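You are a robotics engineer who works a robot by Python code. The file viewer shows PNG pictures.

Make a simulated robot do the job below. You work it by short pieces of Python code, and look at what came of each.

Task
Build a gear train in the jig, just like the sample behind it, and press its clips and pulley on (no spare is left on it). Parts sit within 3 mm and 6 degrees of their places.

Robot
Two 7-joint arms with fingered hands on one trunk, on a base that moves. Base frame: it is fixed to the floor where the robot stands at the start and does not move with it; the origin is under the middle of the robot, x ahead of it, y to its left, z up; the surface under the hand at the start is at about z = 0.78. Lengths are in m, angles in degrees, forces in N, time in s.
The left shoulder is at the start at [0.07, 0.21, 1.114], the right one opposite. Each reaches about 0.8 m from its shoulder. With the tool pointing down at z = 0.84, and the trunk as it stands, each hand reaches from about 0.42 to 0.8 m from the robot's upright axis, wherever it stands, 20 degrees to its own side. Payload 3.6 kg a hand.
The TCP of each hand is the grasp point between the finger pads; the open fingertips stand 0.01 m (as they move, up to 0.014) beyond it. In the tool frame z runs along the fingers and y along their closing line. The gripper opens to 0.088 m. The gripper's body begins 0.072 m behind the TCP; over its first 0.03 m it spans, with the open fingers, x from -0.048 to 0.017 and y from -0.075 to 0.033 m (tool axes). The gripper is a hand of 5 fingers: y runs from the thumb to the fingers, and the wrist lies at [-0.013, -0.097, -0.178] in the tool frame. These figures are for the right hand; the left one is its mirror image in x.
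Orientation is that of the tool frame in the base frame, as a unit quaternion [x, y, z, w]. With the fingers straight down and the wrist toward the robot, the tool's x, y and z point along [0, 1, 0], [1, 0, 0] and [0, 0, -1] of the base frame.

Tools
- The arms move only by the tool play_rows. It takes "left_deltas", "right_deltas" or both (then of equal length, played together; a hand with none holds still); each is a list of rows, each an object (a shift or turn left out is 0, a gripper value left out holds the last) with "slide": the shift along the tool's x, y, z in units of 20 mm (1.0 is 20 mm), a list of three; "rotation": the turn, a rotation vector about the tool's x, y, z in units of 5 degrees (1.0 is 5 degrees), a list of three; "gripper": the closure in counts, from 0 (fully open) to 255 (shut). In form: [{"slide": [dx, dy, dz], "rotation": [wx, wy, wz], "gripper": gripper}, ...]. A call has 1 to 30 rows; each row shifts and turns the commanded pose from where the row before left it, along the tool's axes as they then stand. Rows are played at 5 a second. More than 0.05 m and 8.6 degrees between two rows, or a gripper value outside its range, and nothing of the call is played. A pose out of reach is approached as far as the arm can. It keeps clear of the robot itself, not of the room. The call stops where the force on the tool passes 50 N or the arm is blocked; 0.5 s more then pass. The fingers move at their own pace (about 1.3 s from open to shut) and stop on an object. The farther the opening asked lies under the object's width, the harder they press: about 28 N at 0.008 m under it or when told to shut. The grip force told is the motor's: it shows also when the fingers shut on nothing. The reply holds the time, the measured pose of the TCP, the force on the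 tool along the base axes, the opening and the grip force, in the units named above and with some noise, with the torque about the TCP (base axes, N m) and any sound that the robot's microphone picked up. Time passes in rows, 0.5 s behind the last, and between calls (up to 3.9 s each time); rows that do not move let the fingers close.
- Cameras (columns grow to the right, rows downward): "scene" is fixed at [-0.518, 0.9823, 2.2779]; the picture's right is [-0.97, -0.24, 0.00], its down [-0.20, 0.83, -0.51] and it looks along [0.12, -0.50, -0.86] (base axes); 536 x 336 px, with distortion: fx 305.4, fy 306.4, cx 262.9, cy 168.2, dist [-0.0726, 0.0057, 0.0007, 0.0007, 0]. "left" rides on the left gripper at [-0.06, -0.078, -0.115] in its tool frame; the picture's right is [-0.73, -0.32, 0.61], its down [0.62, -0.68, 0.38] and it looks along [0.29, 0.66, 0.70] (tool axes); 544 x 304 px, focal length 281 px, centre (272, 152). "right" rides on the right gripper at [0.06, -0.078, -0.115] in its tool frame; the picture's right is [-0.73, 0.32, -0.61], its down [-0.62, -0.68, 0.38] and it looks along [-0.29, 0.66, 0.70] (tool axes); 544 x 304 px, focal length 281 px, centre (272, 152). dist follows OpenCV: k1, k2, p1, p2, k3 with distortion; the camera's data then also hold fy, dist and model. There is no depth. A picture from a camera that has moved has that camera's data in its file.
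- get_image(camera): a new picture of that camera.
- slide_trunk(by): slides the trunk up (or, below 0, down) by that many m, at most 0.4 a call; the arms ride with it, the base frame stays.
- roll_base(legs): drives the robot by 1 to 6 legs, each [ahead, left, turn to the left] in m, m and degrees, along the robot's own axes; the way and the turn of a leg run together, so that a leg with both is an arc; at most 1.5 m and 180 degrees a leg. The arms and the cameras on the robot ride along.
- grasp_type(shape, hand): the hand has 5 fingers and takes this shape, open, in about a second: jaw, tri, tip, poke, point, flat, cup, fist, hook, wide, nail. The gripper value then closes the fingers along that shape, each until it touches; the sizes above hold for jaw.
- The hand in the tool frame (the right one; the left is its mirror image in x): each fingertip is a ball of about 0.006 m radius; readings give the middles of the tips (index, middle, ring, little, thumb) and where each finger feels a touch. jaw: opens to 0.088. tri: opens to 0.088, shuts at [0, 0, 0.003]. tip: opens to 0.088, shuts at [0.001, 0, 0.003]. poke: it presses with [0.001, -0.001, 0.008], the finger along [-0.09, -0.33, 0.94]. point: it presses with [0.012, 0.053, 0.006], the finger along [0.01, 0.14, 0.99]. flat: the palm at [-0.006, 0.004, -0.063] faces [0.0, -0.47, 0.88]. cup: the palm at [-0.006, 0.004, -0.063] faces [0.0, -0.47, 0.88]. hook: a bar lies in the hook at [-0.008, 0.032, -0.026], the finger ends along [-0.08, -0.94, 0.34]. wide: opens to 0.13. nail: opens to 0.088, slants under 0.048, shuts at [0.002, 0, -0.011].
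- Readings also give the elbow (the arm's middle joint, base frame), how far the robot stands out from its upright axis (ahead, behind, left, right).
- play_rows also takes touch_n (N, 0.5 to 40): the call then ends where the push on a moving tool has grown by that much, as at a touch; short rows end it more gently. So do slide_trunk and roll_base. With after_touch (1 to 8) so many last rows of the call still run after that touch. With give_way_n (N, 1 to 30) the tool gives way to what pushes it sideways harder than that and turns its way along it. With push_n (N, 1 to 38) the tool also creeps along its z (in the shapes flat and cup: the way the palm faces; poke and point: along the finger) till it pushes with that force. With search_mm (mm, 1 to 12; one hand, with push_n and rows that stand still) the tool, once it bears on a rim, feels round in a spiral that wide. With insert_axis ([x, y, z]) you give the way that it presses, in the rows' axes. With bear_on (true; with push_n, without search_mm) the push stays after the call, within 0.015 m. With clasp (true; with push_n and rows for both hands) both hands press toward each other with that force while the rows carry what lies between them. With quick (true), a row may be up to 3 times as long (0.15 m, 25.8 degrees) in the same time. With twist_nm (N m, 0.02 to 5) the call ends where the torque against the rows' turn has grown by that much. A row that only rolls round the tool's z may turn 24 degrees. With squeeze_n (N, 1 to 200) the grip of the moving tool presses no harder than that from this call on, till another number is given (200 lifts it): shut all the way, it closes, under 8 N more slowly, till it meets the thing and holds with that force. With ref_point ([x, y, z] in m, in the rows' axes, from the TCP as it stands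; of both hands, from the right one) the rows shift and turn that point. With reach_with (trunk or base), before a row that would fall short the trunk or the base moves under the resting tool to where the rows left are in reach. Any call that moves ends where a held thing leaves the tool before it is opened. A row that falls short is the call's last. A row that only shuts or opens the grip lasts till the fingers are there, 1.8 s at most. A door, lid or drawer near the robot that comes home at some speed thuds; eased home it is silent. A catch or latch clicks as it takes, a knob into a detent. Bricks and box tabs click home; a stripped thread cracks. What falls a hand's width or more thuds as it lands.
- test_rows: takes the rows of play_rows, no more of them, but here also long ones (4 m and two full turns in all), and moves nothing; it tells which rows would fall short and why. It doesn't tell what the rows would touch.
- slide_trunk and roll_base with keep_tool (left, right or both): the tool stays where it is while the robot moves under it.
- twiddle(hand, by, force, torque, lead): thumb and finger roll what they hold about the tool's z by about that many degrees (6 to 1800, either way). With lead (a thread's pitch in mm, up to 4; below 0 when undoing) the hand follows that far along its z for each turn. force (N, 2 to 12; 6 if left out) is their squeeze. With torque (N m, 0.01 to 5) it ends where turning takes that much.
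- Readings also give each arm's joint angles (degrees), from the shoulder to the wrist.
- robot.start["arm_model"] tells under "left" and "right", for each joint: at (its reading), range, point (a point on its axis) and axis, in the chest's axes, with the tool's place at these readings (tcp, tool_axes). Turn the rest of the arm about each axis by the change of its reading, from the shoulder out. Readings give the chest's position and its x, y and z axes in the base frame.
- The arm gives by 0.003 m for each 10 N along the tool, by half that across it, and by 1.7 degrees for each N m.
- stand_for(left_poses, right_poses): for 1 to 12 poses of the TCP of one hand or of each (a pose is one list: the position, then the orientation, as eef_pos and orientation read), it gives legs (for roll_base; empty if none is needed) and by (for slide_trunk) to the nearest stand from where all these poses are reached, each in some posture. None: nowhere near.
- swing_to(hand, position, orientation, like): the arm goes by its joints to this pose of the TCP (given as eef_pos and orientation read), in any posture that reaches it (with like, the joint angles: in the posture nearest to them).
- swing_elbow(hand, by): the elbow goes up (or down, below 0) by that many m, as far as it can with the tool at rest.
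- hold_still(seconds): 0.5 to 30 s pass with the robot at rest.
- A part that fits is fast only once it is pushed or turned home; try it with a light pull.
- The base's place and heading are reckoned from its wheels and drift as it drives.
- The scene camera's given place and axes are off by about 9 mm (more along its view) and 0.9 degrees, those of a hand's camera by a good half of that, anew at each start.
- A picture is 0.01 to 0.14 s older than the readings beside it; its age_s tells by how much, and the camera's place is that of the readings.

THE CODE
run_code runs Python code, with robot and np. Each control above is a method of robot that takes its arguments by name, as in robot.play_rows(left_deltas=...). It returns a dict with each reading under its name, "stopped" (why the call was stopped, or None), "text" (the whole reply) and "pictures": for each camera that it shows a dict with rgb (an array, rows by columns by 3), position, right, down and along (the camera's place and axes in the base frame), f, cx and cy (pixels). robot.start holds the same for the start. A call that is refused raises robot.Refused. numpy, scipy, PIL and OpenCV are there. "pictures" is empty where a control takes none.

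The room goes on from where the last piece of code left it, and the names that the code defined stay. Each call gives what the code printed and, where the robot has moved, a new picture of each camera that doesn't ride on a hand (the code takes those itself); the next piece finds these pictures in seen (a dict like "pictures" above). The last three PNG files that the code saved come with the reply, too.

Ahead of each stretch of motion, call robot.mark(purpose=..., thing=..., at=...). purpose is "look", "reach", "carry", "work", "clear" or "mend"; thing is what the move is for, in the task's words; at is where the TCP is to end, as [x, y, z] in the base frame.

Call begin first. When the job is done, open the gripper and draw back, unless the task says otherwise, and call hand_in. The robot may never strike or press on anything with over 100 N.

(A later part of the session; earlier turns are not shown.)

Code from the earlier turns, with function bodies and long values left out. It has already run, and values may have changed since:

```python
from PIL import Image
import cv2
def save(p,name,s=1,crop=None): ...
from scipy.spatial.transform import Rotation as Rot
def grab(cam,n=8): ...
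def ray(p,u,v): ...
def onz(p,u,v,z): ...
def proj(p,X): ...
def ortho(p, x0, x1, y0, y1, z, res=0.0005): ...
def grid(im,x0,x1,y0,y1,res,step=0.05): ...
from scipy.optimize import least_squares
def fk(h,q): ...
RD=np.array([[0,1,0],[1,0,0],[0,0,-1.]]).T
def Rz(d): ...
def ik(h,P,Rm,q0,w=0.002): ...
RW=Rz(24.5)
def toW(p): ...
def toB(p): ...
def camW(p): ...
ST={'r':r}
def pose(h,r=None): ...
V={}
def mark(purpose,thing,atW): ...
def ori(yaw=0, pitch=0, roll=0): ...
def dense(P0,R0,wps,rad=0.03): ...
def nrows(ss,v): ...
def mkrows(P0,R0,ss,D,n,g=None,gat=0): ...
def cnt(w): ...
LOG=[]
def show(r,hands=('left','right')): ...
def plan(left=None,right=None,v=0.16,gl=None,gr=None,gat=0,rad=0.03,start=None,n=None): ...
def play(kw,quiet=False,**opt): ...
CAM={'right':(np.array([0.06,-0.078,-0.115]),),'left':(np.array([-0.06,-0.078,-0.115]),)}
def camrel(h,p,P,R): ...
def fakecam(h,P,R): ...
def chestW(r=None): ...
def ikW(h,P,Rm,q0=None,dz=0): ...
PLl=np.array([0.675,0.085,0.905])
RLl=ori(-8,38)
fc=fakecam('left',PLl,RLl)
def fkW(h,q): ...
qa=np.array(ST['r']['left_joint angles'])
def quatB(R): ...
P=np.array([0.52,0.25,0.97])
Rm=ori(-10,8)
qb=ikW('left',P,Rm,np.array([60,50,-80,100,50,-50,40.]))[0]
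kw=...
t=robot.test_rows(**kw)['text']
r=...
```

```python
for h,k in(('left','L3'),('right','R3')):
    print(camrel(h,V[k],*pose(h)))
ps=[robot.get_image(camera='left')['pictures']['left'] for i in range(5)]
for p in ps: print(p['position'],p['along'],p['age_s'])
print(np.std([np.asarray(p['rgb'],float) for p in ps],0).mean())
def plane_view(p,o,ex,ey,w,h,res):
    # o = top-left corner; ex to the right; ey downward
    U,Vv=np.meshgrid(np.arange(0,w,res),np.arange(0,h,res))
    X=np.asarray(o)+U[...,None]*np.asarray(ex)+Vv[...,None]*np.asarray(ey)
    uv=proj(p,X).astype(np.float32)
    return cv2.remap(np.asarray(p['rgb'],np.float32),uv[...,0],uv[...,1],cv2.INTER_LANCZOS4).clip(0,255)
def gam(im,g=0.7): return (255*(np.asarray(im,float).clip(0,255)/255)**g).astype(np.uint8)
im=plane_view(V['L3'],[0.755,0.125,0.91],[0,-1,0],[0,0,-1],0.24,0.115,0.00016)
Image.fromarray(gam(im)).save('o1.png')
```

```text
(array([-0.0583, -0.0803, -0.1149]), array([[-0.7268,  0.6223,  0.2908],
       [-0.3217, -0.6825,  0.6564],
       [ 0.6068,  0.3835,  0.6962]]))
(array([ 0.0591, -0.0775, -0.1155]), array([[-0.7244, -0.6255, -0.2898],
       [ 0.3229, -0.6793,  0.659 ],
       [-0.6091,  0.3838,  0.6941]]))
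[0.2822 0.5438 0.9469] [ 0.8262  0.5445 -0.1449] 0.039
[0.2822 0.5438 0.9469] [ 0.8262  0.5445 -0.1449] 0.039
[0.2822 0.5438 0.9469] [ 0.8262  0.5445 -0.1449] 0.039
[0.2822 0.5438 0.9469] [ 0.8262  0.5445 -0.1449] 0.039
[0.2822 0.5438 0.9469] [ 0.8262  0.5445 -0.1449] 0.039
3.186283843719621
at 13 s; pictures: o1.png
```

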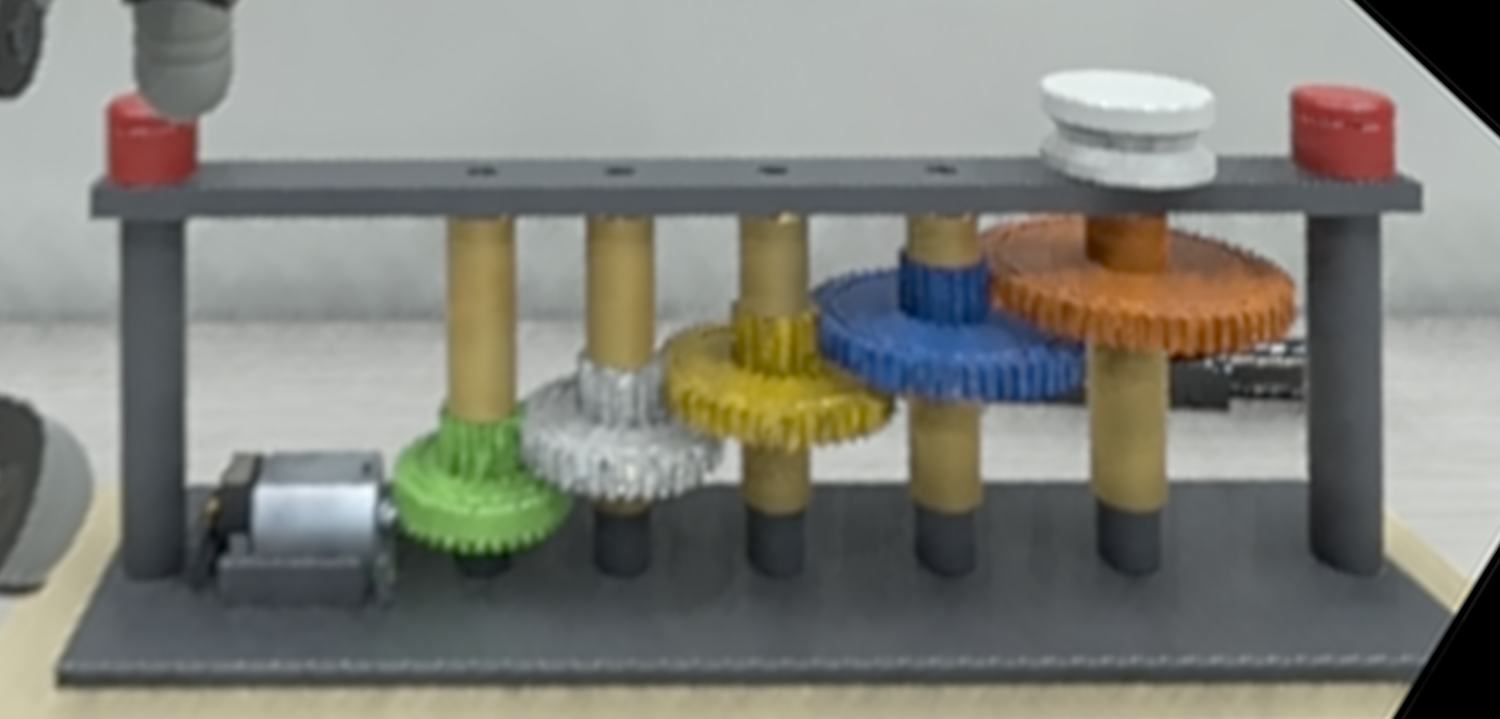

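```python
def gray(p): return np.asarray(p['rgb'],float).mean(2)
def refine(p,u,v,kind,rad):
    if kind=='n': return u,v
    g=gray(p);sg=-1 if kind=='d' else 1
    for it in range(4):
        xs=np.arange(-rad*1.5,rad*1.5+.01,0.25);X,Y=np.meshgrid(xs,xs)
        I=cv2.remap(g.astype(np.float32),(u+X).astype(np.float32),(v+Y).astype(np.float32),cv2.INTER_CUBIC,borderMode=cv2.BORDER_REPLICATE)*sg
        rr=np.hypot(X,Y);bg=np.median(I[(rr>rad)&(rr<rad*1.5)]);pk=np.percentile(I[rr<rad],97)
        w=np.clip((I-bg)/(pk-bg+1e-6)-0.3,0,0.4)*(rr<rad)
        if w.sum()<=0:break
        u+=(w*X).sum()/w.sum();v+=(w*Y).sum()/w.sum()
    return u,v
OBS={}
def add(view,s,lst):
    for name,X,Y,kind,rad in lst:
        u,v=(X+.5)/s-.5,(Y+.5)/s-.5
        OBS[(view,name)]=refine(V[view],u,v,kind,rad)
def sheet(keys,name,half=10,s=6,cols=11,pred=None):
    tiles=[]
    for k in keys:
        u,v=OBS[k];xs=(np.arange(2*half*s)+.5)/s-half;X,Y=np.meshgrid(xs,xs)
        t=gam(cv2.remap(np.asarray(V[k[0]]['rgb'],np.float32),(u+X).astype(np.float32),(v+Y).astype(np.float32),cv2.INTER_LANCZOS4)).copy()
        c=half*s;cv2.drawMarker(t,(c,c),(255,0,0),cv2.MARKER_CROSS,7,1)
        cv2.putText(t,k[0]+' '+k[1],(2,11),0,0.4,(0,255,255),1);tiles.append(t)
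    while len(tiles)%cols:tiles.append(np.zeros_like(tiles[0]))
    Image.fromarray(np.vstack([np.hstack(tiles[i:i+cols]) for i in range(0,len(tiles),cols)])).save(name)
add('L2',2.6,[('mLfr',951,310,'b',3),('mLfl',766,498,'b',3),('jfl',1312,442,'n',3),('bL',1236,340,'n',4),('b1',1352,232,'d',5),('b2',1402,185,'d',5),('s1',1143,121,'n',2),('s2',1189,77,'n',2),('s3',1243,27,'n',2),('pL',1031,205,'n',2),('blue',1134,531,'d',3.5),('white',970,679,'d',3),('orange',852,542,'d',3),('yellow',861,448,'d',3)])
add('R3',2.6,[('mLfr',197,33,'b',4.5),('mRfl',640,563,'b',4),('s1',237,168,'n',2),('s2',283,229,'n',2),('s3',333,294,'n',2),('s4',387,366,'n',2),('s5',447,442,'n',2),('pR',527,523,'n',2),('b2',60,417,'d',6),('b3',122,483,'d',6),('b4',186,554,'d',6),('b5',254,628,'d',9),('bR',334,713,'n',5),('h1',565,35,'d',3.5),('h2',603,82,'d',3.5),('h3',643,135,'d',3.5),('h4',686,193,'d',3.5)])
add('L3',2.6,[('s1',1101,775,'n',2),('s2',1216,697,'n',2),('s3',1361,606,'n',2),('h1',848,405,'d',3.5),('h2',903,356,'d',3.5),('h3',965,301,'d',3.5),('h4',1037,240,'d',3.5)])
add('R1',2.5,[('mLfl',194,272,'b',3),('mLfr',402,423,'b',3),('jfl',259,701,'n',3),('bL',345,642,'n',3),('b1',429,691,'d',3.5),('b2',462,712,'d',3.5),('b3',499,733,'d',3.5),('blue',155,613,'d',3),('orange',119,389,'d',2.5),('yellow',247,371,'d',2.5),('s1',514,563,'n',2),('s2',545,585,'n',2),('s3',577,611,'n',2),('s4',610,637,'n',2)])
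add('L1',2.5,[('mLfl',895,88,'b',3),('mLnl',1122,260,'b',3.5)])
add('L0',2.5,[('mRfl',850,427,'b',3),('mRfr',974,226,'b',3),('mRnl',1305,669,'b',5),('jfr',1107,639,'n',3),('bR',994,614,'n',3),('b5',955,679,'d',6.5),('b4',922,735,'d',3.5),('s5',802,600,'n',2),('s4',765,650,'n',2),('pR',831,536,'n',2)])
sheet(list(OBS),'o1.png')
```

```text
at 13 s; pictures: o1.png
```

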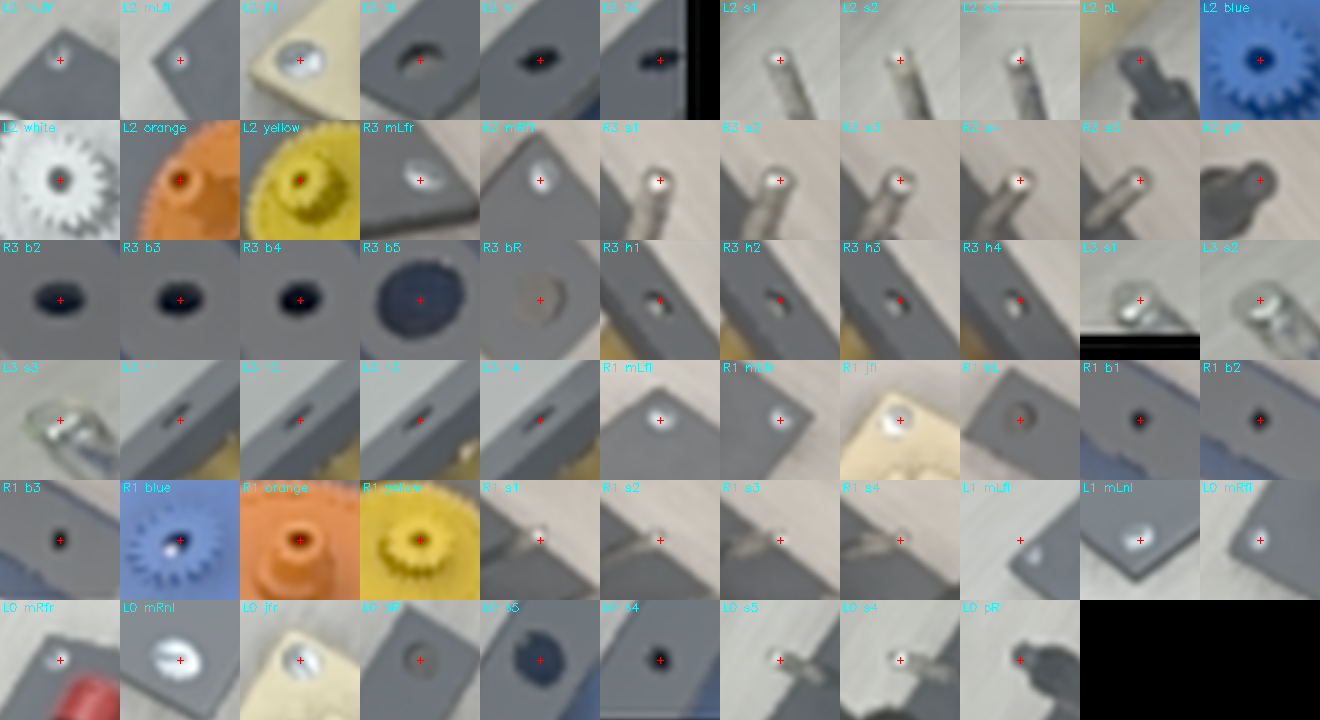

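```python
add('L1',2.5,[('mLfl',895,88,'n',3)])
add('L3',2.6,[('h1',848,405,'n',3.5),('h2',903,356,'n',3.5),('h3',965,301,'n',3.5),('h4',1037,240,'n',3.5)])
add('R3',2.6,[('h1',565,35,'n',3.5),('h2',603,82,'n',3.5),('h3',643,135,'n',3.5),('h4',686,193,'n',3.5)])
add('R1',2.5,[('blue',155,612,'n',3)])
add('L2',2.6,[('cnl',1117,336,'n',0),('cfl',1040,289,'n',0),('Snl',933,189,'n',0),('mLcfr',954,297,'n',0),('mLcfl',754,498,'n',0)])
add('R3',2.6,[('cnl',17,146,'n',0),('cfl',179,118,'n',0),('cnr',401,633,'n',0),('Snl',357,33,'n',0),('Snr',675,424,'n',0),('mLcfr',223,46,'n',0),('mRcfl',637,543,'n',0)])
add('R1',2.5,[('cnl',363,554,'n',0),('cfl',418,489,'n',0),('Snl',503,402,'n',0),('mLcfr',417,422,'n',0),('mLcfl',194,259,'n',0)])
add('L3',2.6,[('Snl',851,704,'n',0)])
add('L0',2.5,[('cnr',942,585,'n',0),('Snr',746,434,'n',0),('mRcfl',837,432,'n',0)])
HAND=lambda k:'left' if k[0]=='L' else 'right'
MOUNT={'left':np.zeros(6),'right':np.zeros(6)};ODO=np.zeros(3)
def corr(p,m,odo=None):
    M=np.stack([p['right'],p['down'],p['along']],1);U,_,Vt=np.linalg.svd(M);M=U@Vt
    pos=p['position']+M@m[:3];M=M@Rot.from_rotvec(m[3:]).as_matrix()
    if odo is not None:
        Rr=Rz(np.degrees(odo[2]));c=np.array([0.6,0,0]);pos=Rr@(pos-c)+c+[odo[0],odo[1],0];M=Rr@M
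    q=dict(p);q.update(position=pos,right=M[:,0],down=M[:,1],along=M[:,2]);return q
def C(k): return corr(V[k],MOUNT[HAND(k)],ODO if k=='L0' else None)
def tri(obs):
    A=np.zeros((3,3));b=np.zeros(3)
    for p,uv in obs:
        d=ray(p,*uv);Mx=np.eye(3)-np.outer(d,d);A+=Mx;b+=Mx@p['position']
    return np.linalg.solve(A,b)
CAM={'left':(np.array([-0.0603,-0.0782,-0.1145]),CAM['left'][1]),'right':(np.array([0.0595,-0.0778,-0.1153]),CAM['right'][1])}
def tcp_of(h,p):
    c,M=CAM[h];Mw=np.stack([p['right'],p['down'],p['along']],1);R=Mw@M.T;U,_,Vt=np.linalg.svd(R);R=U@Vt
    return p['position']-R@c,R
TIPOBS=[]
PTS={}
def BA(verbose=True):
    global ODO
    names=sorted({n for v,n in OBS if sum(1 for k in OBS if k[1]==n)>1})
    X0=np.array([tri([(C(v),OBS[(v,m)]) for v,m in OBS if m==n]) for n in names]);ix={n:i for i,n in enumerate(names)}
    keys=[k for k in OBS if k[1] in ix];views=sorted({k[0] for k in keys}|{t[0] for t in TIPOBS})
    def f(x):
        m={'left':x[:6],'right':x[6:12]};odo=x[12:15];X=x[15:].reshape(-1,3)
        cs={v:corr(V[v],m[HAND(v)],odo if v=='L0' else None) for v in views}
        res=[(proj(cs[v],X[ix[n]])-OBS[(v,n)])/0.35 for v,n in keys]
        for v,tp,uv,sg in TIPOBS:
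            P,R=tcp_of(HAND(v),V[v]);res.append((proj(cs[v],P+R@np.array(tp))-uv)/sg)
        for h in m: res+= [m[h][:3]/0.004,m[h][3:]/0.008]
        res.append(odo/[0.01,0.01,0.01])
        for grp in FLAT:
            z=np.array([X[ix[n],2] for n in grp if n in ix]);res.append((z-z.mean())/0.0002)
        return np.concatenate(res)
    s=least_squares(f,np.r_[MOUNT['left'],MOUNT['right'],ODO,X0.ravel()],loss='soft_l1',f_scale=1.5,x_scale=0.001)
    MOUNT['left'],MOUNT['right'],ODO=s.x[:6],s.x[6:12],s.x[12:15]
    for n,X in zip(names,s.x[15:].reshape(-1,3)):PTS[n]=X
    e=s.fun[:2*len(keys)].reshape(-1,2)*0.35
    sd=np.sqrt(np.diag(np.linalg.inv(s.jac.T@s.jac)))
    print('rms px',np.sqrt((e**2).mean()),'mount mm/mrad',np.round(s.x[:15]*1000,1),'sd',np.round(sd[:15]*1000,1))
    print('worst',[(keys[i],np.round(e[i],1).tolist()) for i in np.argsort(-np.hypot(*e.T))[:6]])
    if TIPOBS: print('tips',np.round(s.fun[2*len(keys):2*len(keys)+2*len(TIPOBS)].reshape(-1,2)*np.array([t[3] for t in TIPOBS])[:,None],1).tolist())
    if verbose:
        for i,n in enumerate(names):print(n,np.round(PTS[n],4),np.round(sd[15+3*i:18+3*i]*1000,1))
FLAT=[['s1','s2','s3','s4','s5'],['mLfr','mLfl','mRfl'],['bL','b1','b2','b3','b4','b5','bR'],['h1','h2','h3','h4'],['cnl','cfl','cnr'],['mLcfr','mLcfl','mRcfl'],['Snl','Snr']]
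BA()
def zoom(p,cu,cv_,half=(50,35),s=8,g=0.75):
    xs=(np.arange(int(2*half[0]*s))+.5)/s-half[0];ys=(np.arange(int(2*half[1]*s))+.5)/s-half[1];X,Y=np.meshgrid(xs,ys)
    t=gam(cv2.remap(np.asarray(p['rgb'],np.float32),(cu+X).astype(np.float32),(cv_+Y).astype(np.float32),cv2.INTER_LANCZOS4),g).copy()
    return t,(lambda uv:(np.asarray(uv)-[cu,cv_]+half)*s-.5),(lambda xy:(np.asarray(xy,float)+.5)/s-half+[cu,cv_])
def poly(t,pts,col=(255,0,0),closed=True):
    cv2.polylines(t,[np.round(np.asarray(pts)*8).astype(np.int32)],closed,col,1,cv2.LINE_AA,3)
def circ(c,r,ax=(0,0,1),n=48):
    ax=np.asarray(ax,float);ax=ax/np.linalg.norm(ax);a=np.cross(ax,[1,0.01,0.02]);a/=np.linalg.norm(a);b=np.cross(ax,a);t=np.linspace(0,2*np.pi,n,endpoint=False)[:,None]
    return np.asarray(c)+r*(np.cos(t)*a+np.sin(t)*b)
def tipview(k,tips,s=6):
    p=C(k);P,R=tcp_of(HAND(k),V[k]);t,fw,bw=zoom(p,272,215,(50,60),s)
    for tp in(tips[0],tips[4]):
        c=P+R@np.array(tp);poly(t,fw(proj(p,circ(c,0.006,c-p['position']))))
    return t
TIPS3={h:ST['r'][h+'_fingertips'] for h in('left','right')}
Image.fromarray(np.hstack([tipview('L3',TIPS3['left']),tipview('R3',TIPS3['right'])])).save('o1.png')
print(tcp_of('left',V['L3'])[0],tcp_of('right',V['R3'])[0])
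```

```text
rms px 0.256727640988929 mount mm/mrad [-2.6 -0.1 -3.6 -0.7  0.3  1.6 -3.7 -0.5 -2.6 -2.7  4.9 -2.8  2.2 -9.   9. ] sd [1.9 2.1 1.1 3.4 2.8 2.5 1.8 2.2 1.2 2.7 3.9 2.7 1.3 1.4 3.7]
worst [(('L1', 'mLfl'), [1.1, -0.4]), (('R1', 'cnl'), [0.3, 0.8]), (('L2', 'Snl'), [0.3, 0.8]), (('L0', 'cnr'), [-0.6, -0.4]), (('L0', 'Snr'), [-0.5, 0.6]), (('L2', 'cnl'), [-0.2, 0.7])]
Snl [0.7279 0.1089 0.8206] [1.3 2.3 1.8]
Snr [ 0.7302 -0.0976  0.8205] [1.3 2.1 1.9]
b1 [0.5684 0.0488 0.7959] [1.5 2.3 1.7]
b2 [0.5683 0.0264 0.7959] [1.5 2.3 1.7]
b3 [0.5684 0.0017 0.7959] [1.5 2.3 1.7]
b4 [ 0.5682 -0.0254  0.7959] [1.5 2.3 1.7]
b5 [ 0.5682 -0.0551  0.7959] [1.5 2.2 1.7]
bL [0.5685 0.1019 0.7959] [1.6 2.3 1.7]
bR [ 0.5685 -0.0901  0.7959] [1.5 2.2 1.7]
blue [0.5374 0.1811 0.8065] [1.7 2.4 2.5]
cfl [0.6647 0.1153 0.7818] [1.5 2.3 1.7]
cnl [0.6141 0.1182 0.7818] [1.5 2.4 1.7]
cnr [ 0.6017 -0.0873  0.7818] [1.5 2.2 1.7]
h1 [0.7531 0.0492 0.8843] [1.3 2.3 1.8]
h2 [0.7538 0.0269 0.8843] [1.2 2.2 1.8]
h3 [0.7538 0.0023 0.8844] [1.2 2.2 1.8]
h4 [ 0.7535 -0.0247  0.8843] [1.2 2.2 1.8]
jfl [0.5293 0.1182 0.7848] [1.7 2.4 2.5]
mLcfl [0.7016 0.2956 0.7829] [1.7 2.5 1.9]
mLcfr [0.7004 0.1408 0.7828] [1.4 2.4 1.8]
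mLfl [0.6946 0.2903 0.7826] [1.7 2.5 1.8]
mLfr [0.6941 0.1479 0.7827] [1.5 2.4 1.8]
mRcfl [ 0.7009 -0.1294  0.7828] [1.4 2.1 1.9]
mRfl [ 0.6948 -0.1366  0.7827] [1.4 2.1 1.8]
orange [0.6058 0.2588 0.8203] [1.8 2.5 2.6]
pR [ 0.6254 -0.0809  0.857 ] [2.2 2.2 3.9]
s1 [0.6353 0.057  0.843 ] [1.3 2.3 1.6]
s2 [0.6344 0.0349 0.8431] [1.3 2.3 1.6]
s3 [0.6326 0.0102 0.8431] [1.3 2.3 1.6]
s4 [ 0.6311 -0.0167  0.843 ] [1.3 2.2 1.6]
s5 [ 0.6296 -0.0465  0.843 ] [1.3 2.2 1.6]
yellow [0.6586 0.2307 0.7981] [1.9 2.4 2.6]
[0.673  0.0838 0.9046] [ 0.609  -0.0995  0.9428]
at 13 s; pictures: o1.png
```

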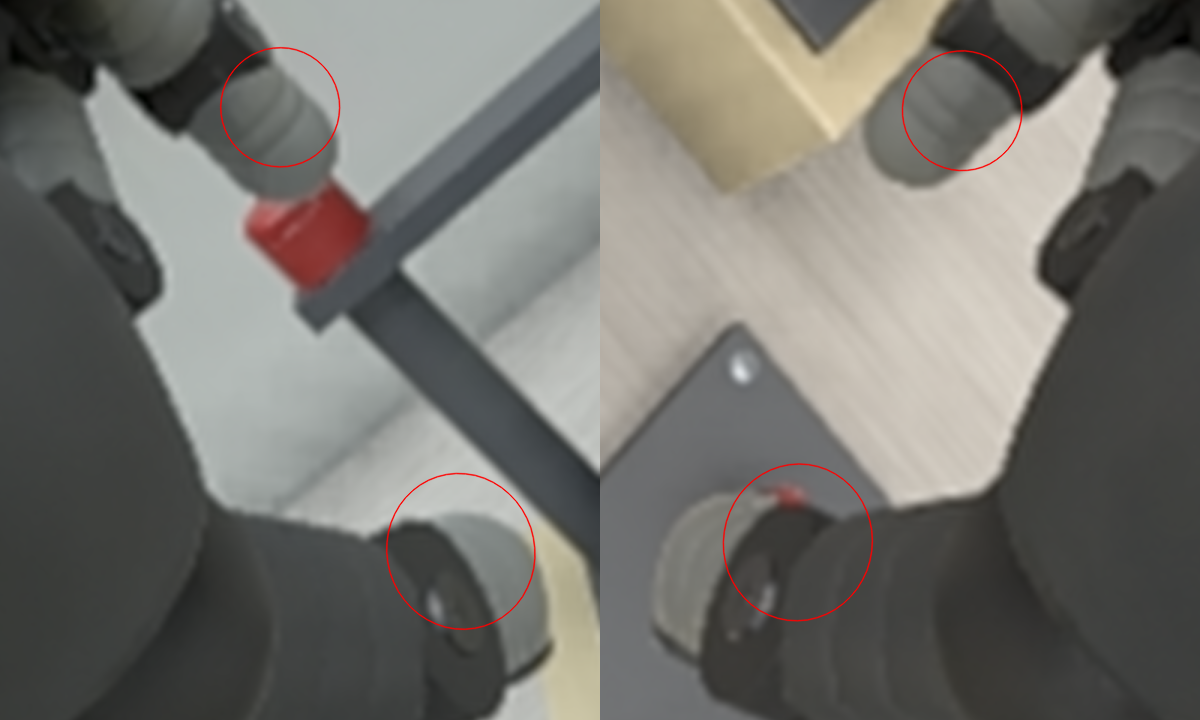

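```python
f6=lambda X,Y:np.array([222+X/6,155+Y/6])
TIPOBS=[('L3',TIPS3['left'][0],f6(280,144),1.2),('L3',TIPS3['left'][4],f6(474,590),1.5),('R3',TIPS3['right'][0],f6(322,131),1.2),('R3',TIPS3['right'][4],f6(130,569),1.5)]
BA()
Image.fromarray(np.hstack([tipview('L3',TIPS3['left']),tipview('R3',TIPS3['right'])])).save('o1.png')
a=(0.42,0.72,-0.15,0.17)
Image.fromarray(grid(gam(ortho(C('R3'),*a,0.782,0.0003)),*a,0.0003)).save('o2.png')
```

```text
rms px 0.2853016058221399 mount mm/mrad [-3.4 -3.3 -1.9  0.4  1.1 -0.9  0.3 -1.6 -0.9 -1.4  2.8 -4.7  3.4 -7.  10.3] sd [0.7 0.7 0.7 2.7 2.6 2.  0.8 0.6 0.8 1.6 2.7 2.4 1.  0.7 3.6]
worst [(('L1', 'mLfl'), [1.7, -0.7]), (('R1', 'cnl'), [0.3, 0.8]), (('L0', 'Snr'), [-0.6, 0.6]), (('L0', 'cnr'), [-0.6, -0.4]), (('L2', 'Snl'), [0.3, 0.7]), (('L2', 'cnl'), [-0.2, 0.7])]
tips [[1.1, -0.3], [-0.7, 1.6], [0.6, -0.8], [3.1, -0.6]]
Snl [0.7302 0.1072 0.8231] [0.9 0.6 0.8]
Snr [ 0.7328 -0.0985  0.8231] [1.  0.6 0.8]
b1 [0.5714 0.047  0.7982] [0.8 0.7 0.8]
b2 [0.5715 0.0246 0.7982] [0.7 0.6 0.8]
b3 [ 0.5716 -0.      0.7983] [0.7 0.6 0.8]
b4 [ 0.5715 -0.0271  0.7982] [0.7 0.6 0.8]
b5 [ 0.5716 -0.0566  0.7982] [0.7 0.6 0.8]
bL [0.5714 0.0999 0.7982] [0.9 0.7 0.8]
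bR [ 0.572  -0.0916  0.7983] [0.7 0.6 0.8]
blue [0.5402 0.1789 0.8089] [1.  0.7 1.7]
cfl [0.6673 0.1134 0.7843] [0.9 0.7 0.7]
cnl [0.6168 0.1163 0.7843] [0.8 0.7 0.8]
cnr [ 0.6051 -0.0886  0.7843] [0.7 0.6 0.8]
h1 [0.7545 0.0474 0.8873] [1.2 0.6 0.6]
h2 [0.7551 0.0253 0.8874] [1.1 0.5 0.6]
h3 [0.7552 0.0008 0.8874] [1.1 0.5 0.6]
h4 [ 0.7548 -0.0261  0.8874] [1.1 0.5 0.6]
jfl [0.5323 0.1161 0.787 ] [1.  0.8 1.8]
mLcfl [0.7035 0.2933 0.7854] [1.2 0.8 0.9]
mLcfr [0.7027 0.139  0.7853] [0.9 0.7 0.9]
mLfl [0.6965 0.2881 0.785 ] [1.2 0.8 0.9]
mLfr [0.6964 0.1461 0.7851] [0.9 0.7 0.9]
mRcfl [ 0.7039 -0.1303  0.7853] [0.8 0.6 0.9]
mRfl [ 0.6979 -0.1375  0.7851] [0.9 0.6 0.9]
orange [0.6082 0.2565 0.8227] [1.3 0.7 1.8]
pR [ 0.6281 -0.0821  0.8604] [1.9 0.6 3.5]
s1 [0.6382 0.0554 0.8451] [0.7 0.5 0.7]
s2 [0.6373 0.0332 0.8452] [0.7 0.5 0.7]
s3 [0.6356 0.0084 0.8453] [0.7 0.5 0.7]
s4 [ 0.6342 -0.0182  0.8452] [0.7 0.5 0.7]
s5 [ 0.6328 -0.0479  0.8452] [0.7 0.6 0.7]
yellow [0.6609 0.2286 0.8006] [1.5 0.7 2. ]
at 13 s; pictures: o1.png, o2.png
```

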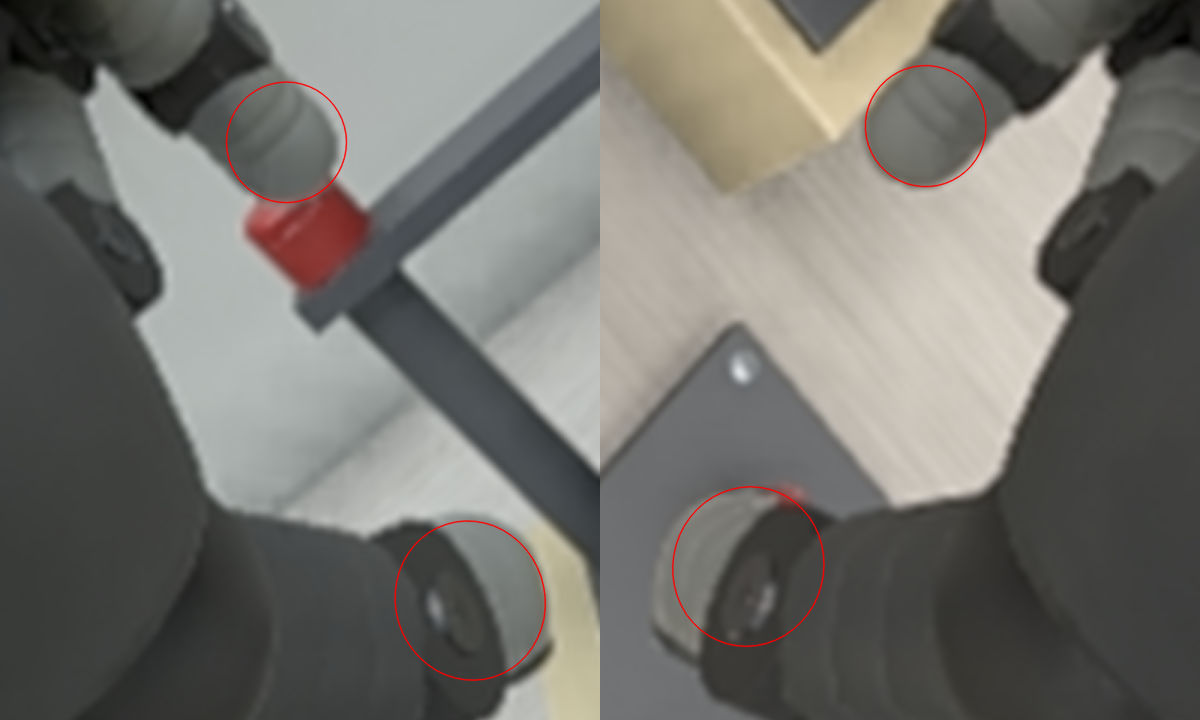

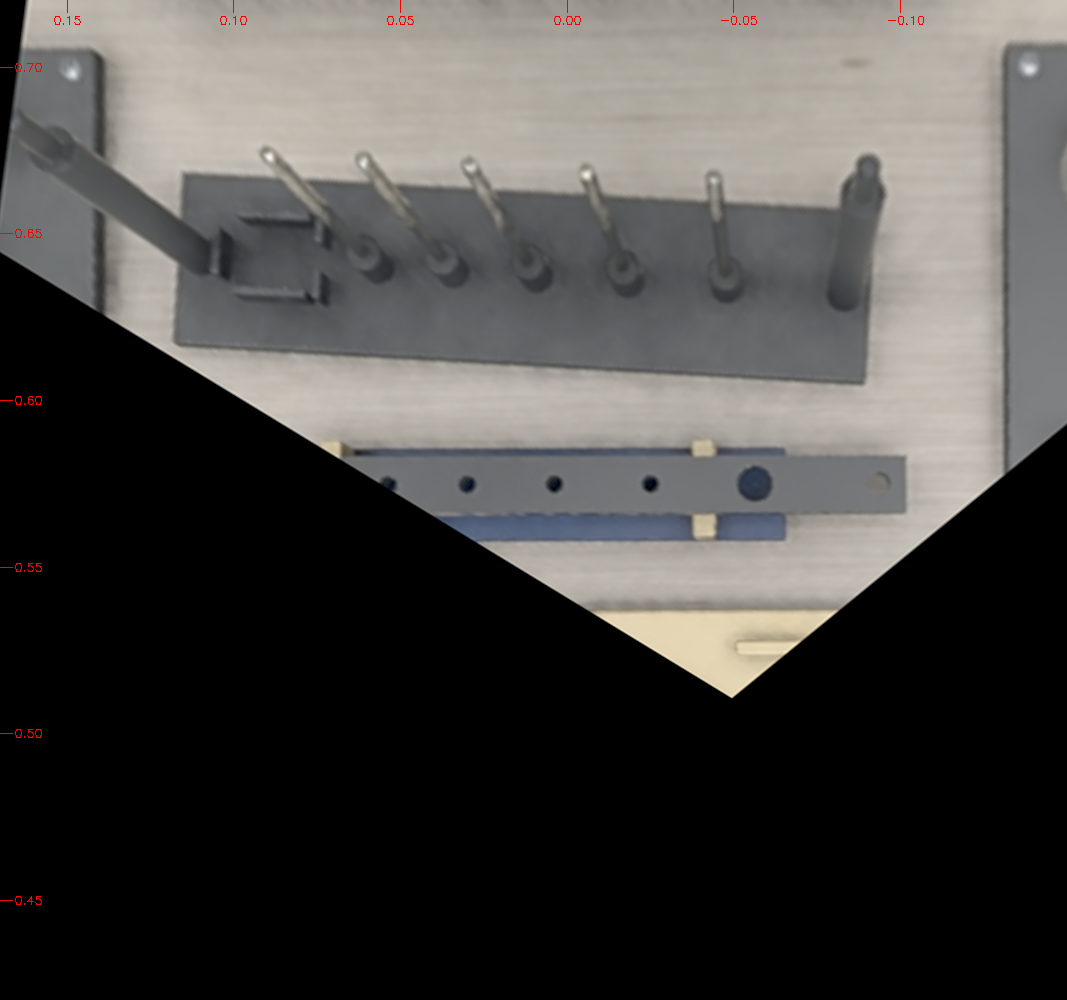

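```python
def og(k,a,z,res,step=0.01,g=0.8):
    im=gam(ortho(C(k) if k[0]!='S' else V[k],*a,z,res),g).copy();x0,x1,y0,y1=a
    for x in np.arange(np.ceil(x0/step)*step,x1,step):
        r_=int(round((x1-x)/res));cv2.line(im,(0,r_),(10,r_),(255,0,0),1);cv2.putText(im,'%.2f'%x,(12,r_+4),0,0.35,(255,0,0),1)
    for y in np.arange(np.ceil(y0/step)*step,y1,step):
        c=int(round((y1-y)/res));cv2.line(im,(c,0),(c,10),(255,0,0),1);cv2.putText(im,'%.2f'%y,(c-14,21),0,0.35,(255,0,0),1)
    return im
res=0.0002
A=og('L2',(0.44,0.55,0.04,0.14),0.787,res);B=og('L0',(0.44,0.55,-0.13,-0.03),0.787,res);Cc=og('R1',(0.44,0.55,0.04,0.14),0.787,res)
Image.fromarray(np.hstack([A,Cc,B])).save('o1.png')
Image.fromarray(og('S1',(0.42,0.60,-0.15,0.15),0.787,0.0003)).save('o2.png')
print(onz(C('L0'),*OBS[('L0','jfr')],0.787),onz(C('L0'),1308/2.5,760/2.5,0.787))
```

```text
[ 0.5328 -0.1092  0.787 ] [ 0.4624 -0.1101  0.787 ]
at 13 s; pictures: o1.png, o2.png
```

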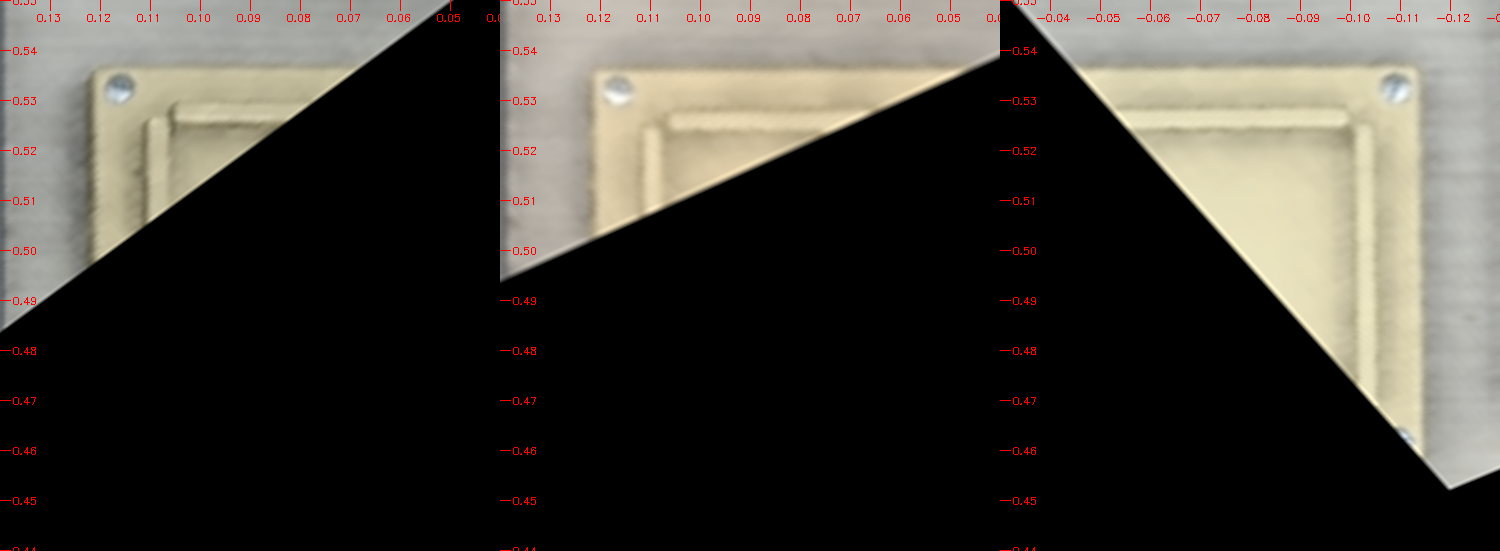

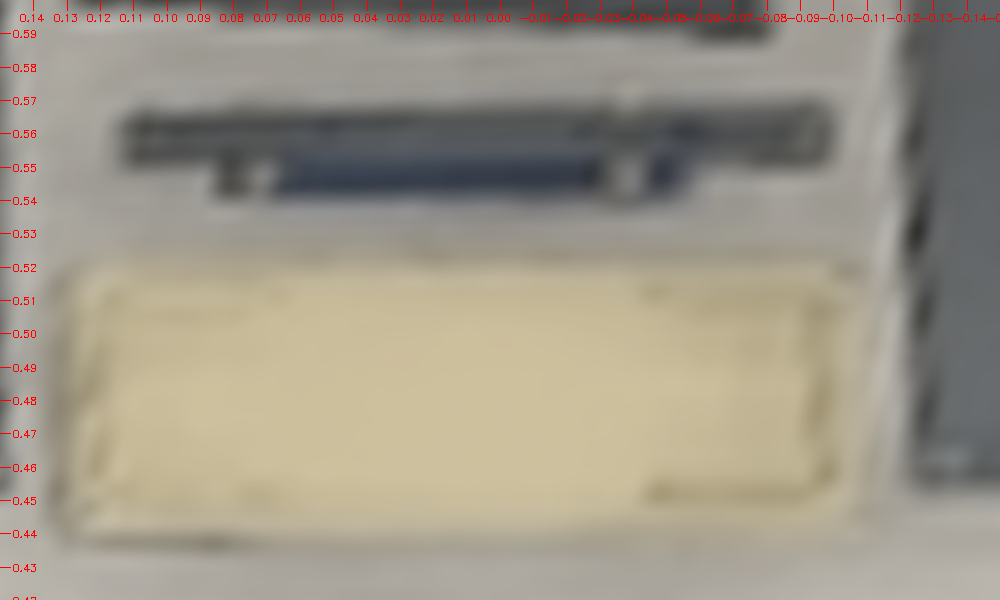

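```python
def cpose(h): return tcp_of(h,camW(robot.get_image(camera=h)['pictures'][h]))
_plan=plan
def plan(left=None,right=None,**k):
    st={h:cpose(h) for h,w in(('left',left),('right',right)) if w is not None}
    return _plan(left,right,start=st,**k)
def eul(R): return np.round(Rot.from_matrix(R@RD.T).as_euler('ZXY',degrees=True)*[1,1,-1],2)
def where(*hs):
    for h in hs or('left','right'):
        P,R=cpose(h);print('  rest',h,np.round(P,4),eul(R))
def go(left=None,right=None,test=True,opt=None,**k):
    kw=plan(left,right,**k)
    if test:
        t=robot.test_rows(**kw)['text']
        if not t.startswith('every'): print('NOT PLAYED',t);raise RuntimeError('out of reach')
    r=play(kw,**(opt or {}));where(*[k.split('_')[0] for k in kw]);return r
NV=[3]
def snap(hs=('left','right'),n=8):
    NV[0]+=1;ks=[]
    for h in hs:
        k=h[0].upper()+str(NV[0]);V[k]=camW(grab(h,n));V[k]['tips']=ST['r'][h+'_fingertips'];ks.append(k)
    print('views',ks);return ks
PIN={'left':np.array([-0.0003,0,0.003]),'right':np.array([0.0007,0,0.003])}
def tcp_for(h,X,R): return np.asarray(X,float)-R@PIN[h]
postL=np.array([0.6411,0.1082,0.835]);postR=np.array([0.6309,-0.0828,0.835])
RL=ori(-15);RR=ori(15)
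gL=tcp_for('left',postL,RL);gR=tcp_for('right',postR,RR)
mark('reach','base plate',gR)
up=np.array([0,0,1.])
r=go(left=[(gL+up*0.055,RL),(gL,RL)],right=[(gR+up*0.055,RR),(gR,RR)],v=0.12,rad=0.02)
print(gL,gR)
ks=snap()
def cyl(t,fw,p,c,r_,z0,z1,col=(255,0,0)):
    for z in(z0,z1): poly(t,fw(proj(p,circ([c[0],c[1],z],r_))),col)
ims=[]
for k,pp in zip(ks,(postL,postR)):
    p=C(k);t,fw,bw=zoom(p,272,215,(75,75),5,0.6);cyl(t,fw,p,pp,0.005,0.7843,0.843);cyl(t,fw,p,pp,0.0025,0.843,0.857);ims.append(t)
Image.fromarray(np.hstack(ims)).save('o1.png')
save(V[ks[0]],'L.png',2);save(V[ks[1]],'R.png',2)
```

```text
left P [0.6445 0.1086 0.8378] yaw/roll/pitch [-14.5  -0.    0.2] F [0.5 0.9 0.1] w 0.0352 gf 0.0 q [ 70.  30. -76.  80.  50. -60.  39.]
right P [ 0.6304 -0.0833  0.8363] yaw/roll/pitch [14.9 -0.1  0. ] F [-0.8 -0.3 -0.4] w 0.0364 gf 0.0 q [  97.   25. -119.   82. -115.   40. -120.]
t 16.4 stopped None ["left joints allow a turn about the tool's z of: [70.0, -90.0]", "right joints allow a turn about the tool's z of: [90.0, -20.0]"]
  rest left [0.6445 0.1084 0.8376] [-14.74  -0.19   0.15]
  rest right [ 0.6326 -0.0836  0.8367] [14.99 -0.11  0.16]
[0.6412 0.1085 0.838 ] [ 0.6311 -0.0835  0.838 ]
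views ['L4', 'R4']
at 16 s; pictures: scene, o1.png, L.png, R.png
```

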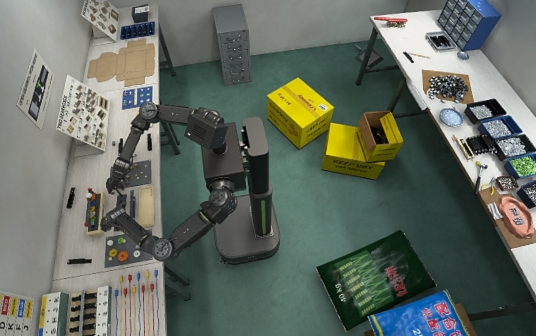

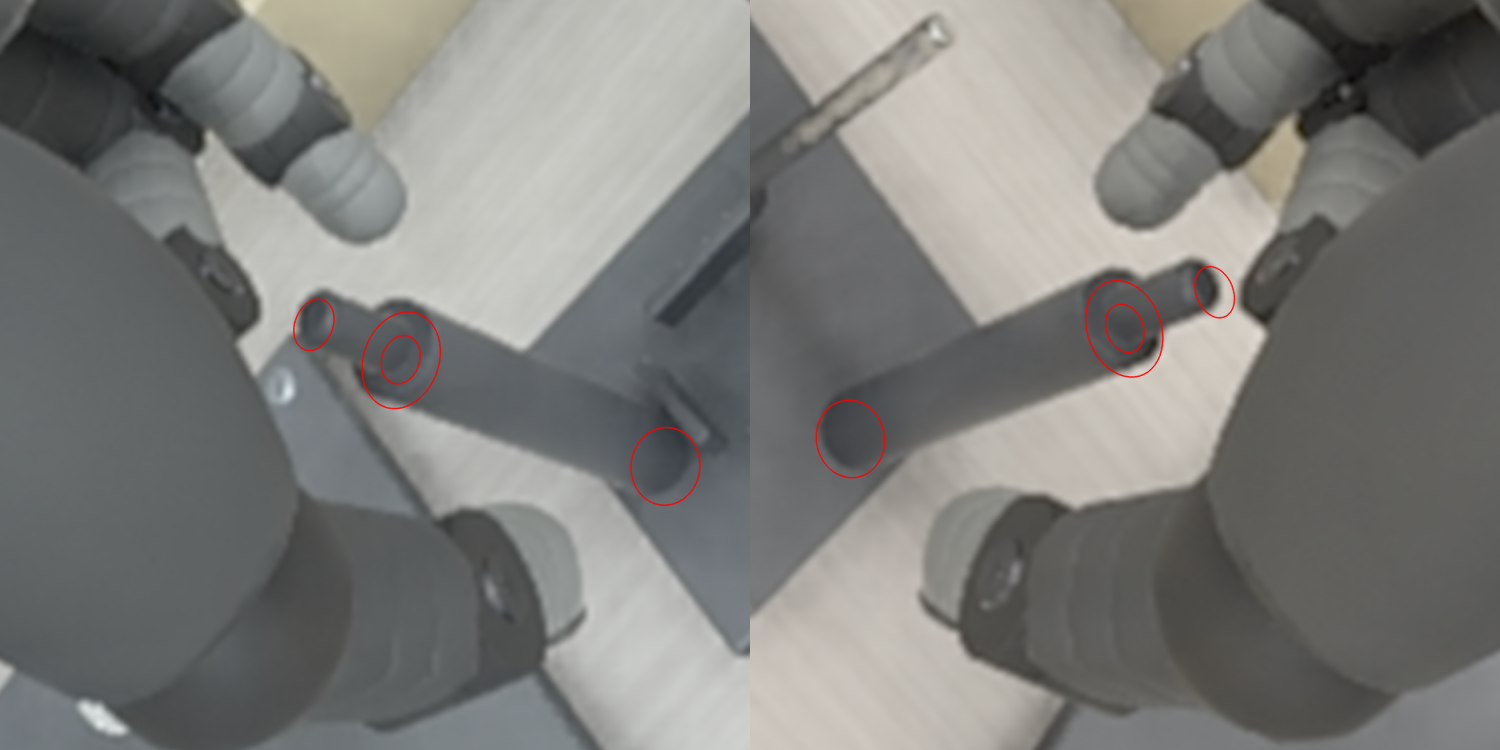

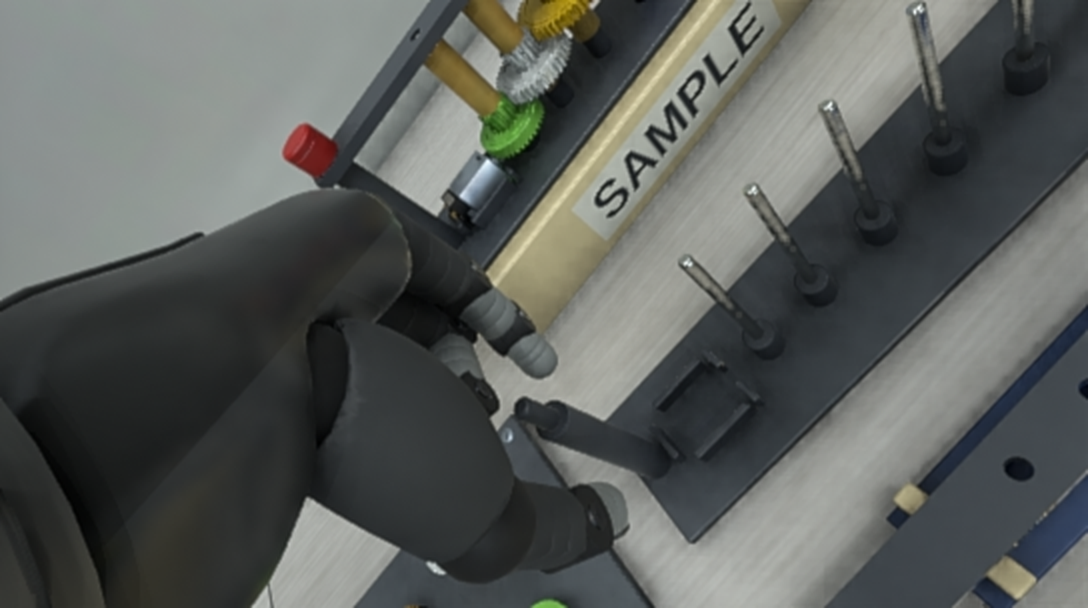

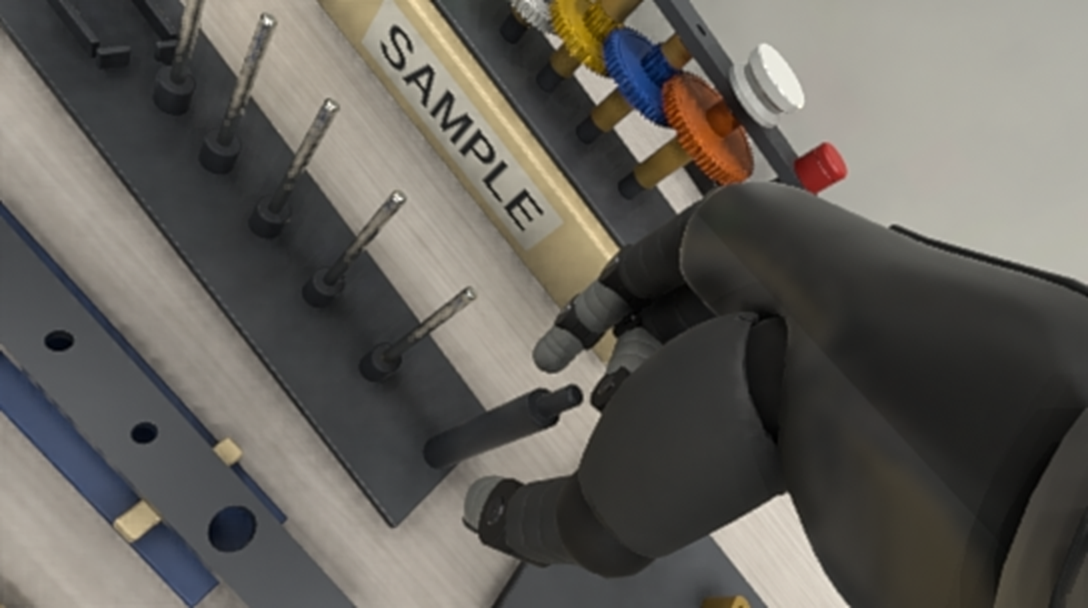

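```python
add('L4',2,[('s1',686,262,'n',2),('s2',752,190,'n',2),('s3',827,106,'n',2),('s4',917,9,'n',2),('cnl',694,540,'n',0),('mLfr',507,435,'b',4),('b1',1019,468,'d',10),('h1',415,34,'n',0)])
add('R4',2,[('s2',268,21,'n',2),('s3',332,106,'n',2),('s4',398,198,'n',2),('s5',469,293,'n',2),('cnr',394,525,'n',0),('b3',59,340,'d',10),('b4',144,433,'d',9),('b5',232,528,'d',14),('h4',701,31,'n',0)])
f5=lambda X,Y:np.array([272-75+(X+.5)/5,215-75+(Y+.5)/5])
OBS[('L4','pL')]=tuple(f5(318,315));OBS[('R4','pR')]=tuple(f5(1203-750,284))
sheet([k for k in OBS if k[0] in('L4','R4')],'o1.png',s=7,cols=10)
BA()
```

```text
rms px 0.3326869354072062 mount mm/mrad [-1.  -2.  -0.9  8.7 -8.   2.4 -1.5 -0.  -0.3  2.7 10.   3.2  1.5 -6.2  5.5] sd [0.4 0.5 0.3 1.1 0.9 1.  0.5 0.6 0.4 0.8 0.9 1.1 0.6 0.4 3.3]
worst [(('L1', 'mLfl'), [1.7, -0.6]), (('L4', 'cnl'), [-1.4, 0.3]), (('R1', 'cnl'), [0.4, 1.2]), (('L0', 'pR'), [1.0, -0.2]), (('L0', 'Snr'), [-0.4, 0.8]), (('L2', 'Snl'), [0.3, 0.8])]
tips [[-0.3, -0.1], [-2.5, 2.2], [1.8, -2.4], [5.4, -2.1]]
Snl [0.7321 0.1069 0.8233] [0.6 0.6 0.7]
Snr [ 0.7331 -0.099   0.8233] [0.9 0.7 0.7]
b1 [0.5735 0.0474 0.7969] [0.4 0.6 0.5]
b2 [0.5731 0.0251 0.797 ] [0.4 0.6 0.5]
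b3 [0.5732 0.0005 0.797 ] [0.4 0.6 0.5]
b4 [ 0.573  -0.0264  0.7969] [0.4 0.6 0.6]
b5 [ 0.5729 -0.0558  0.7969] [0.4 0.6 0.6]
bL [0.5736 0.1002 0.7969] [0.5 0.6 0.6]
bR [ 0.5728 -0.091   0.797 ] [0.5 0.7 0.6]
blue [0.5429 0.1792 0.8065] [0.7 0.6 1.5]
cfl [0.6696 0.1134 0.7841] [0.5 0.6 0.6]
cnl [0.6187 0.116  0.7841] [0.4 0.6 0.6]
cnr [ 0.6059 -0.0878  0.7841] [0.5 0.6 0.6]
h1 [0.7566 0.047  0.8867] [0.7 0.5 0.4]
h2 [0.7575 0.0249 0.8868] [0.8 0.5 0.4]
h3 [0.7573 0.0004 0.8868] [0.8 0.6 0.4]
h4 [ 0.7569 -0.0269  0.8866] [0.8 0.5 0.4]
jfl [0.5349 0.1164 0.7848] [0.6 0.7 1.6]
mLcfl [0.7071 0.293  0.7857] [0.8 0.7 0.8]
mLcfr [0.7051 0.1388 0.7857] [0.6 0.6 0.7]
mLfl [0.7001 0.2878 0.7853] [0.8 0.7 0.7]
mLfr [0.6989 0.1457 0.7854] [0.6 0.6 0.7]
mRcfl [ 0.7042 -0.1305  0.7857] [0.7 0.7 0.8]
mRfl [ 0.6982 -0.1376  0.7853] [0.7 0.7 0.7]
orange [0.6115 0.2567 0.821 ] [0.9 0.7 1.5]
pL [0.6432 0.1076 0.8535] [0.7 0.6 0.7]
pR [ 0.6311 -0.0823  0.8542] [0.7 0.6 0.8]
s1 [0.6398 0.0553 0.8441] [0.4 0.5 0.4]
s2 [0.6386 0.0331 0.8442] [0.4 0.5 0.4]
s3 [0.637  0.0085 0.8442] [0.4 0.6 0.4]
s4 [ 0.6353 -0.0183  0.8441] [0.4 0.6 0.4]
s5 [ 0.6336 -0.0476  0.8442] [0.5 0.6 0.4]
yellow [0.6643 0.2285 0.7997] [1.2 0.7 1.8]
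at 16 s; pictures: o1.png
```

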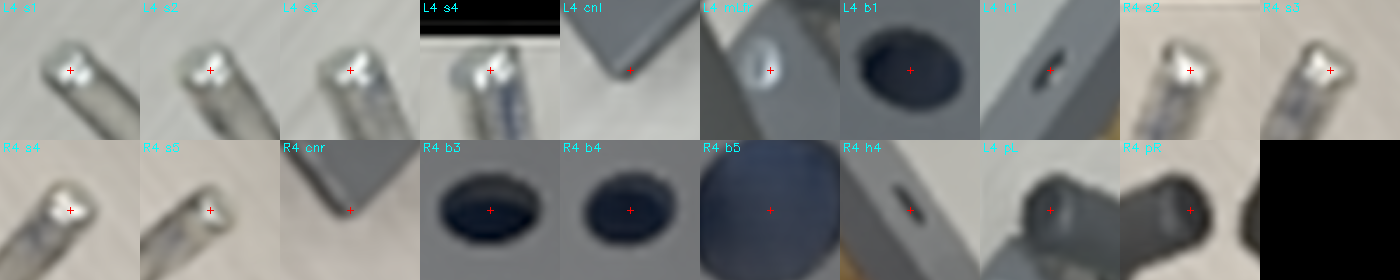

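```python
for a,b in(('L1','L1t'),('R1','R1t')):
    print(V[a]['position'],V[b]['position'],V[a]['along'],V[b]['along'])
    ga,gb=gray(V[a]).astype(np.float32),gray(V[b]).astype(np.float32)
    sl=(slice(0,120),slice(330,540)) if a[0]=='L' else (slice(100,290),slice(0,200))
    print(cv2.phaseCorrelate(ga[sl],gb[sl]))
print(LOG[-1])
print(robot.get_image(camera='left')['pictures']['left']['position'],robot.get_image(camera='right')['pictures']['right']['position'])
print(toB(V['L4']['position']),toB(V['R4']['position']))
print({k:{kk:vv for kk,vv in v.items() if kk!='rgb'} for k,v in ST['r']['pictures'].items()})
```

```text
[0.2698 0.3899 1.147 ] [0.2695 0.3903 1.1469] [ 0.6562  0.2878 -0.6976] [ 0.6563  0.2877 -0.6975]
((0.11386863826507465, -0.19728955795497427), 1.0512299143973691)
[0.4806 0.1656 1.2107] [0.4803 0.1661 1.2107] [ 0.6544 -0.2925 -0.6973] [ 0.6545 -0.2928 -0.697 ]
((0.22314241748422603, 0.002749956290486466), 1.033239820500215)
t: 16.4
left_eef_pos: [0.356, 0.6492, 0.8378]
left_orientation: [0.643, 0.766, 0.001, 0.001]
left_contact_force: [0.1, 1.0, 0.1]
left_wrist_torque: [-0.01, 0.0, 0.02]
left_width: 0.0352
left_grasp_force: 0.0
left_shape: tip
left_fingertips: [[-0.0003, 0.024, 0.0033], [0.0073, -0.0036, -0.0406], [0.0207, -0.0063, -0.046], [0.0307, -0.0065, -0.0521], [0.0, -0.0255, 0.0022]]
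left_joint angles: [70.3, 30.1, -76.1, 79.7, 50.1, -59.9, 39.0]
left_elbow: [-0.0218, 0.7349, 1.0225]
right_eef_pos: [0.4228, 0.4687, 0.8363]
right_orientation: [0.427, 0.904, 0.0, 0.001]
right_contact_force: [-0.6, -0.6, -0.4]
right_wrist_torque: [0.01, 0.02, 0.02]
right_width: 0.0364
right_grasp_force: 0.0
right_shape: tip
right_fingertips: [[0.0006, 0.024, 0.0037], [-0.0078, -0.0029, -0.0392], [-0.0214, -0.0064, -0.0463], [-0.031, -0.0069, -0.0515], [0.0008, -0.0246, 0.0015]]
right_joint angles: [96.9, 25.2, -119.0, 82.2, -115.0, 40.1, -119.5]
right_elbow: [0.2657, 0.1417, 1.1343]
left joints allow a turn about the tool's z of: [70.0, -90.0]
right joints allow a turn about the tool's z of: [90.0, -20.0]
trunk travel left (down, up): [-0.65, 0.29]
robot x, y, heading: [-0.1854, 0.2831, 24.3]
stands out: [0.69, 0.267, 0.413, 0.395]
chest position: [-0.1867, 0.2857, 1.1115]
chest axes: [[0.9112, 0.4119, -0.0037], [-0.4119, 0.9112, -0.0001], [0.0034, 0.0016, 1.0]]
[0.2889 0.5766 0.9521] [0.3266 0.4658 0.9517]
[0.2889 0.5766 0.9521] [0.3266 0.4658 0.9517]
{}
at 16 s; pictures: none, as the robot has not moved
```

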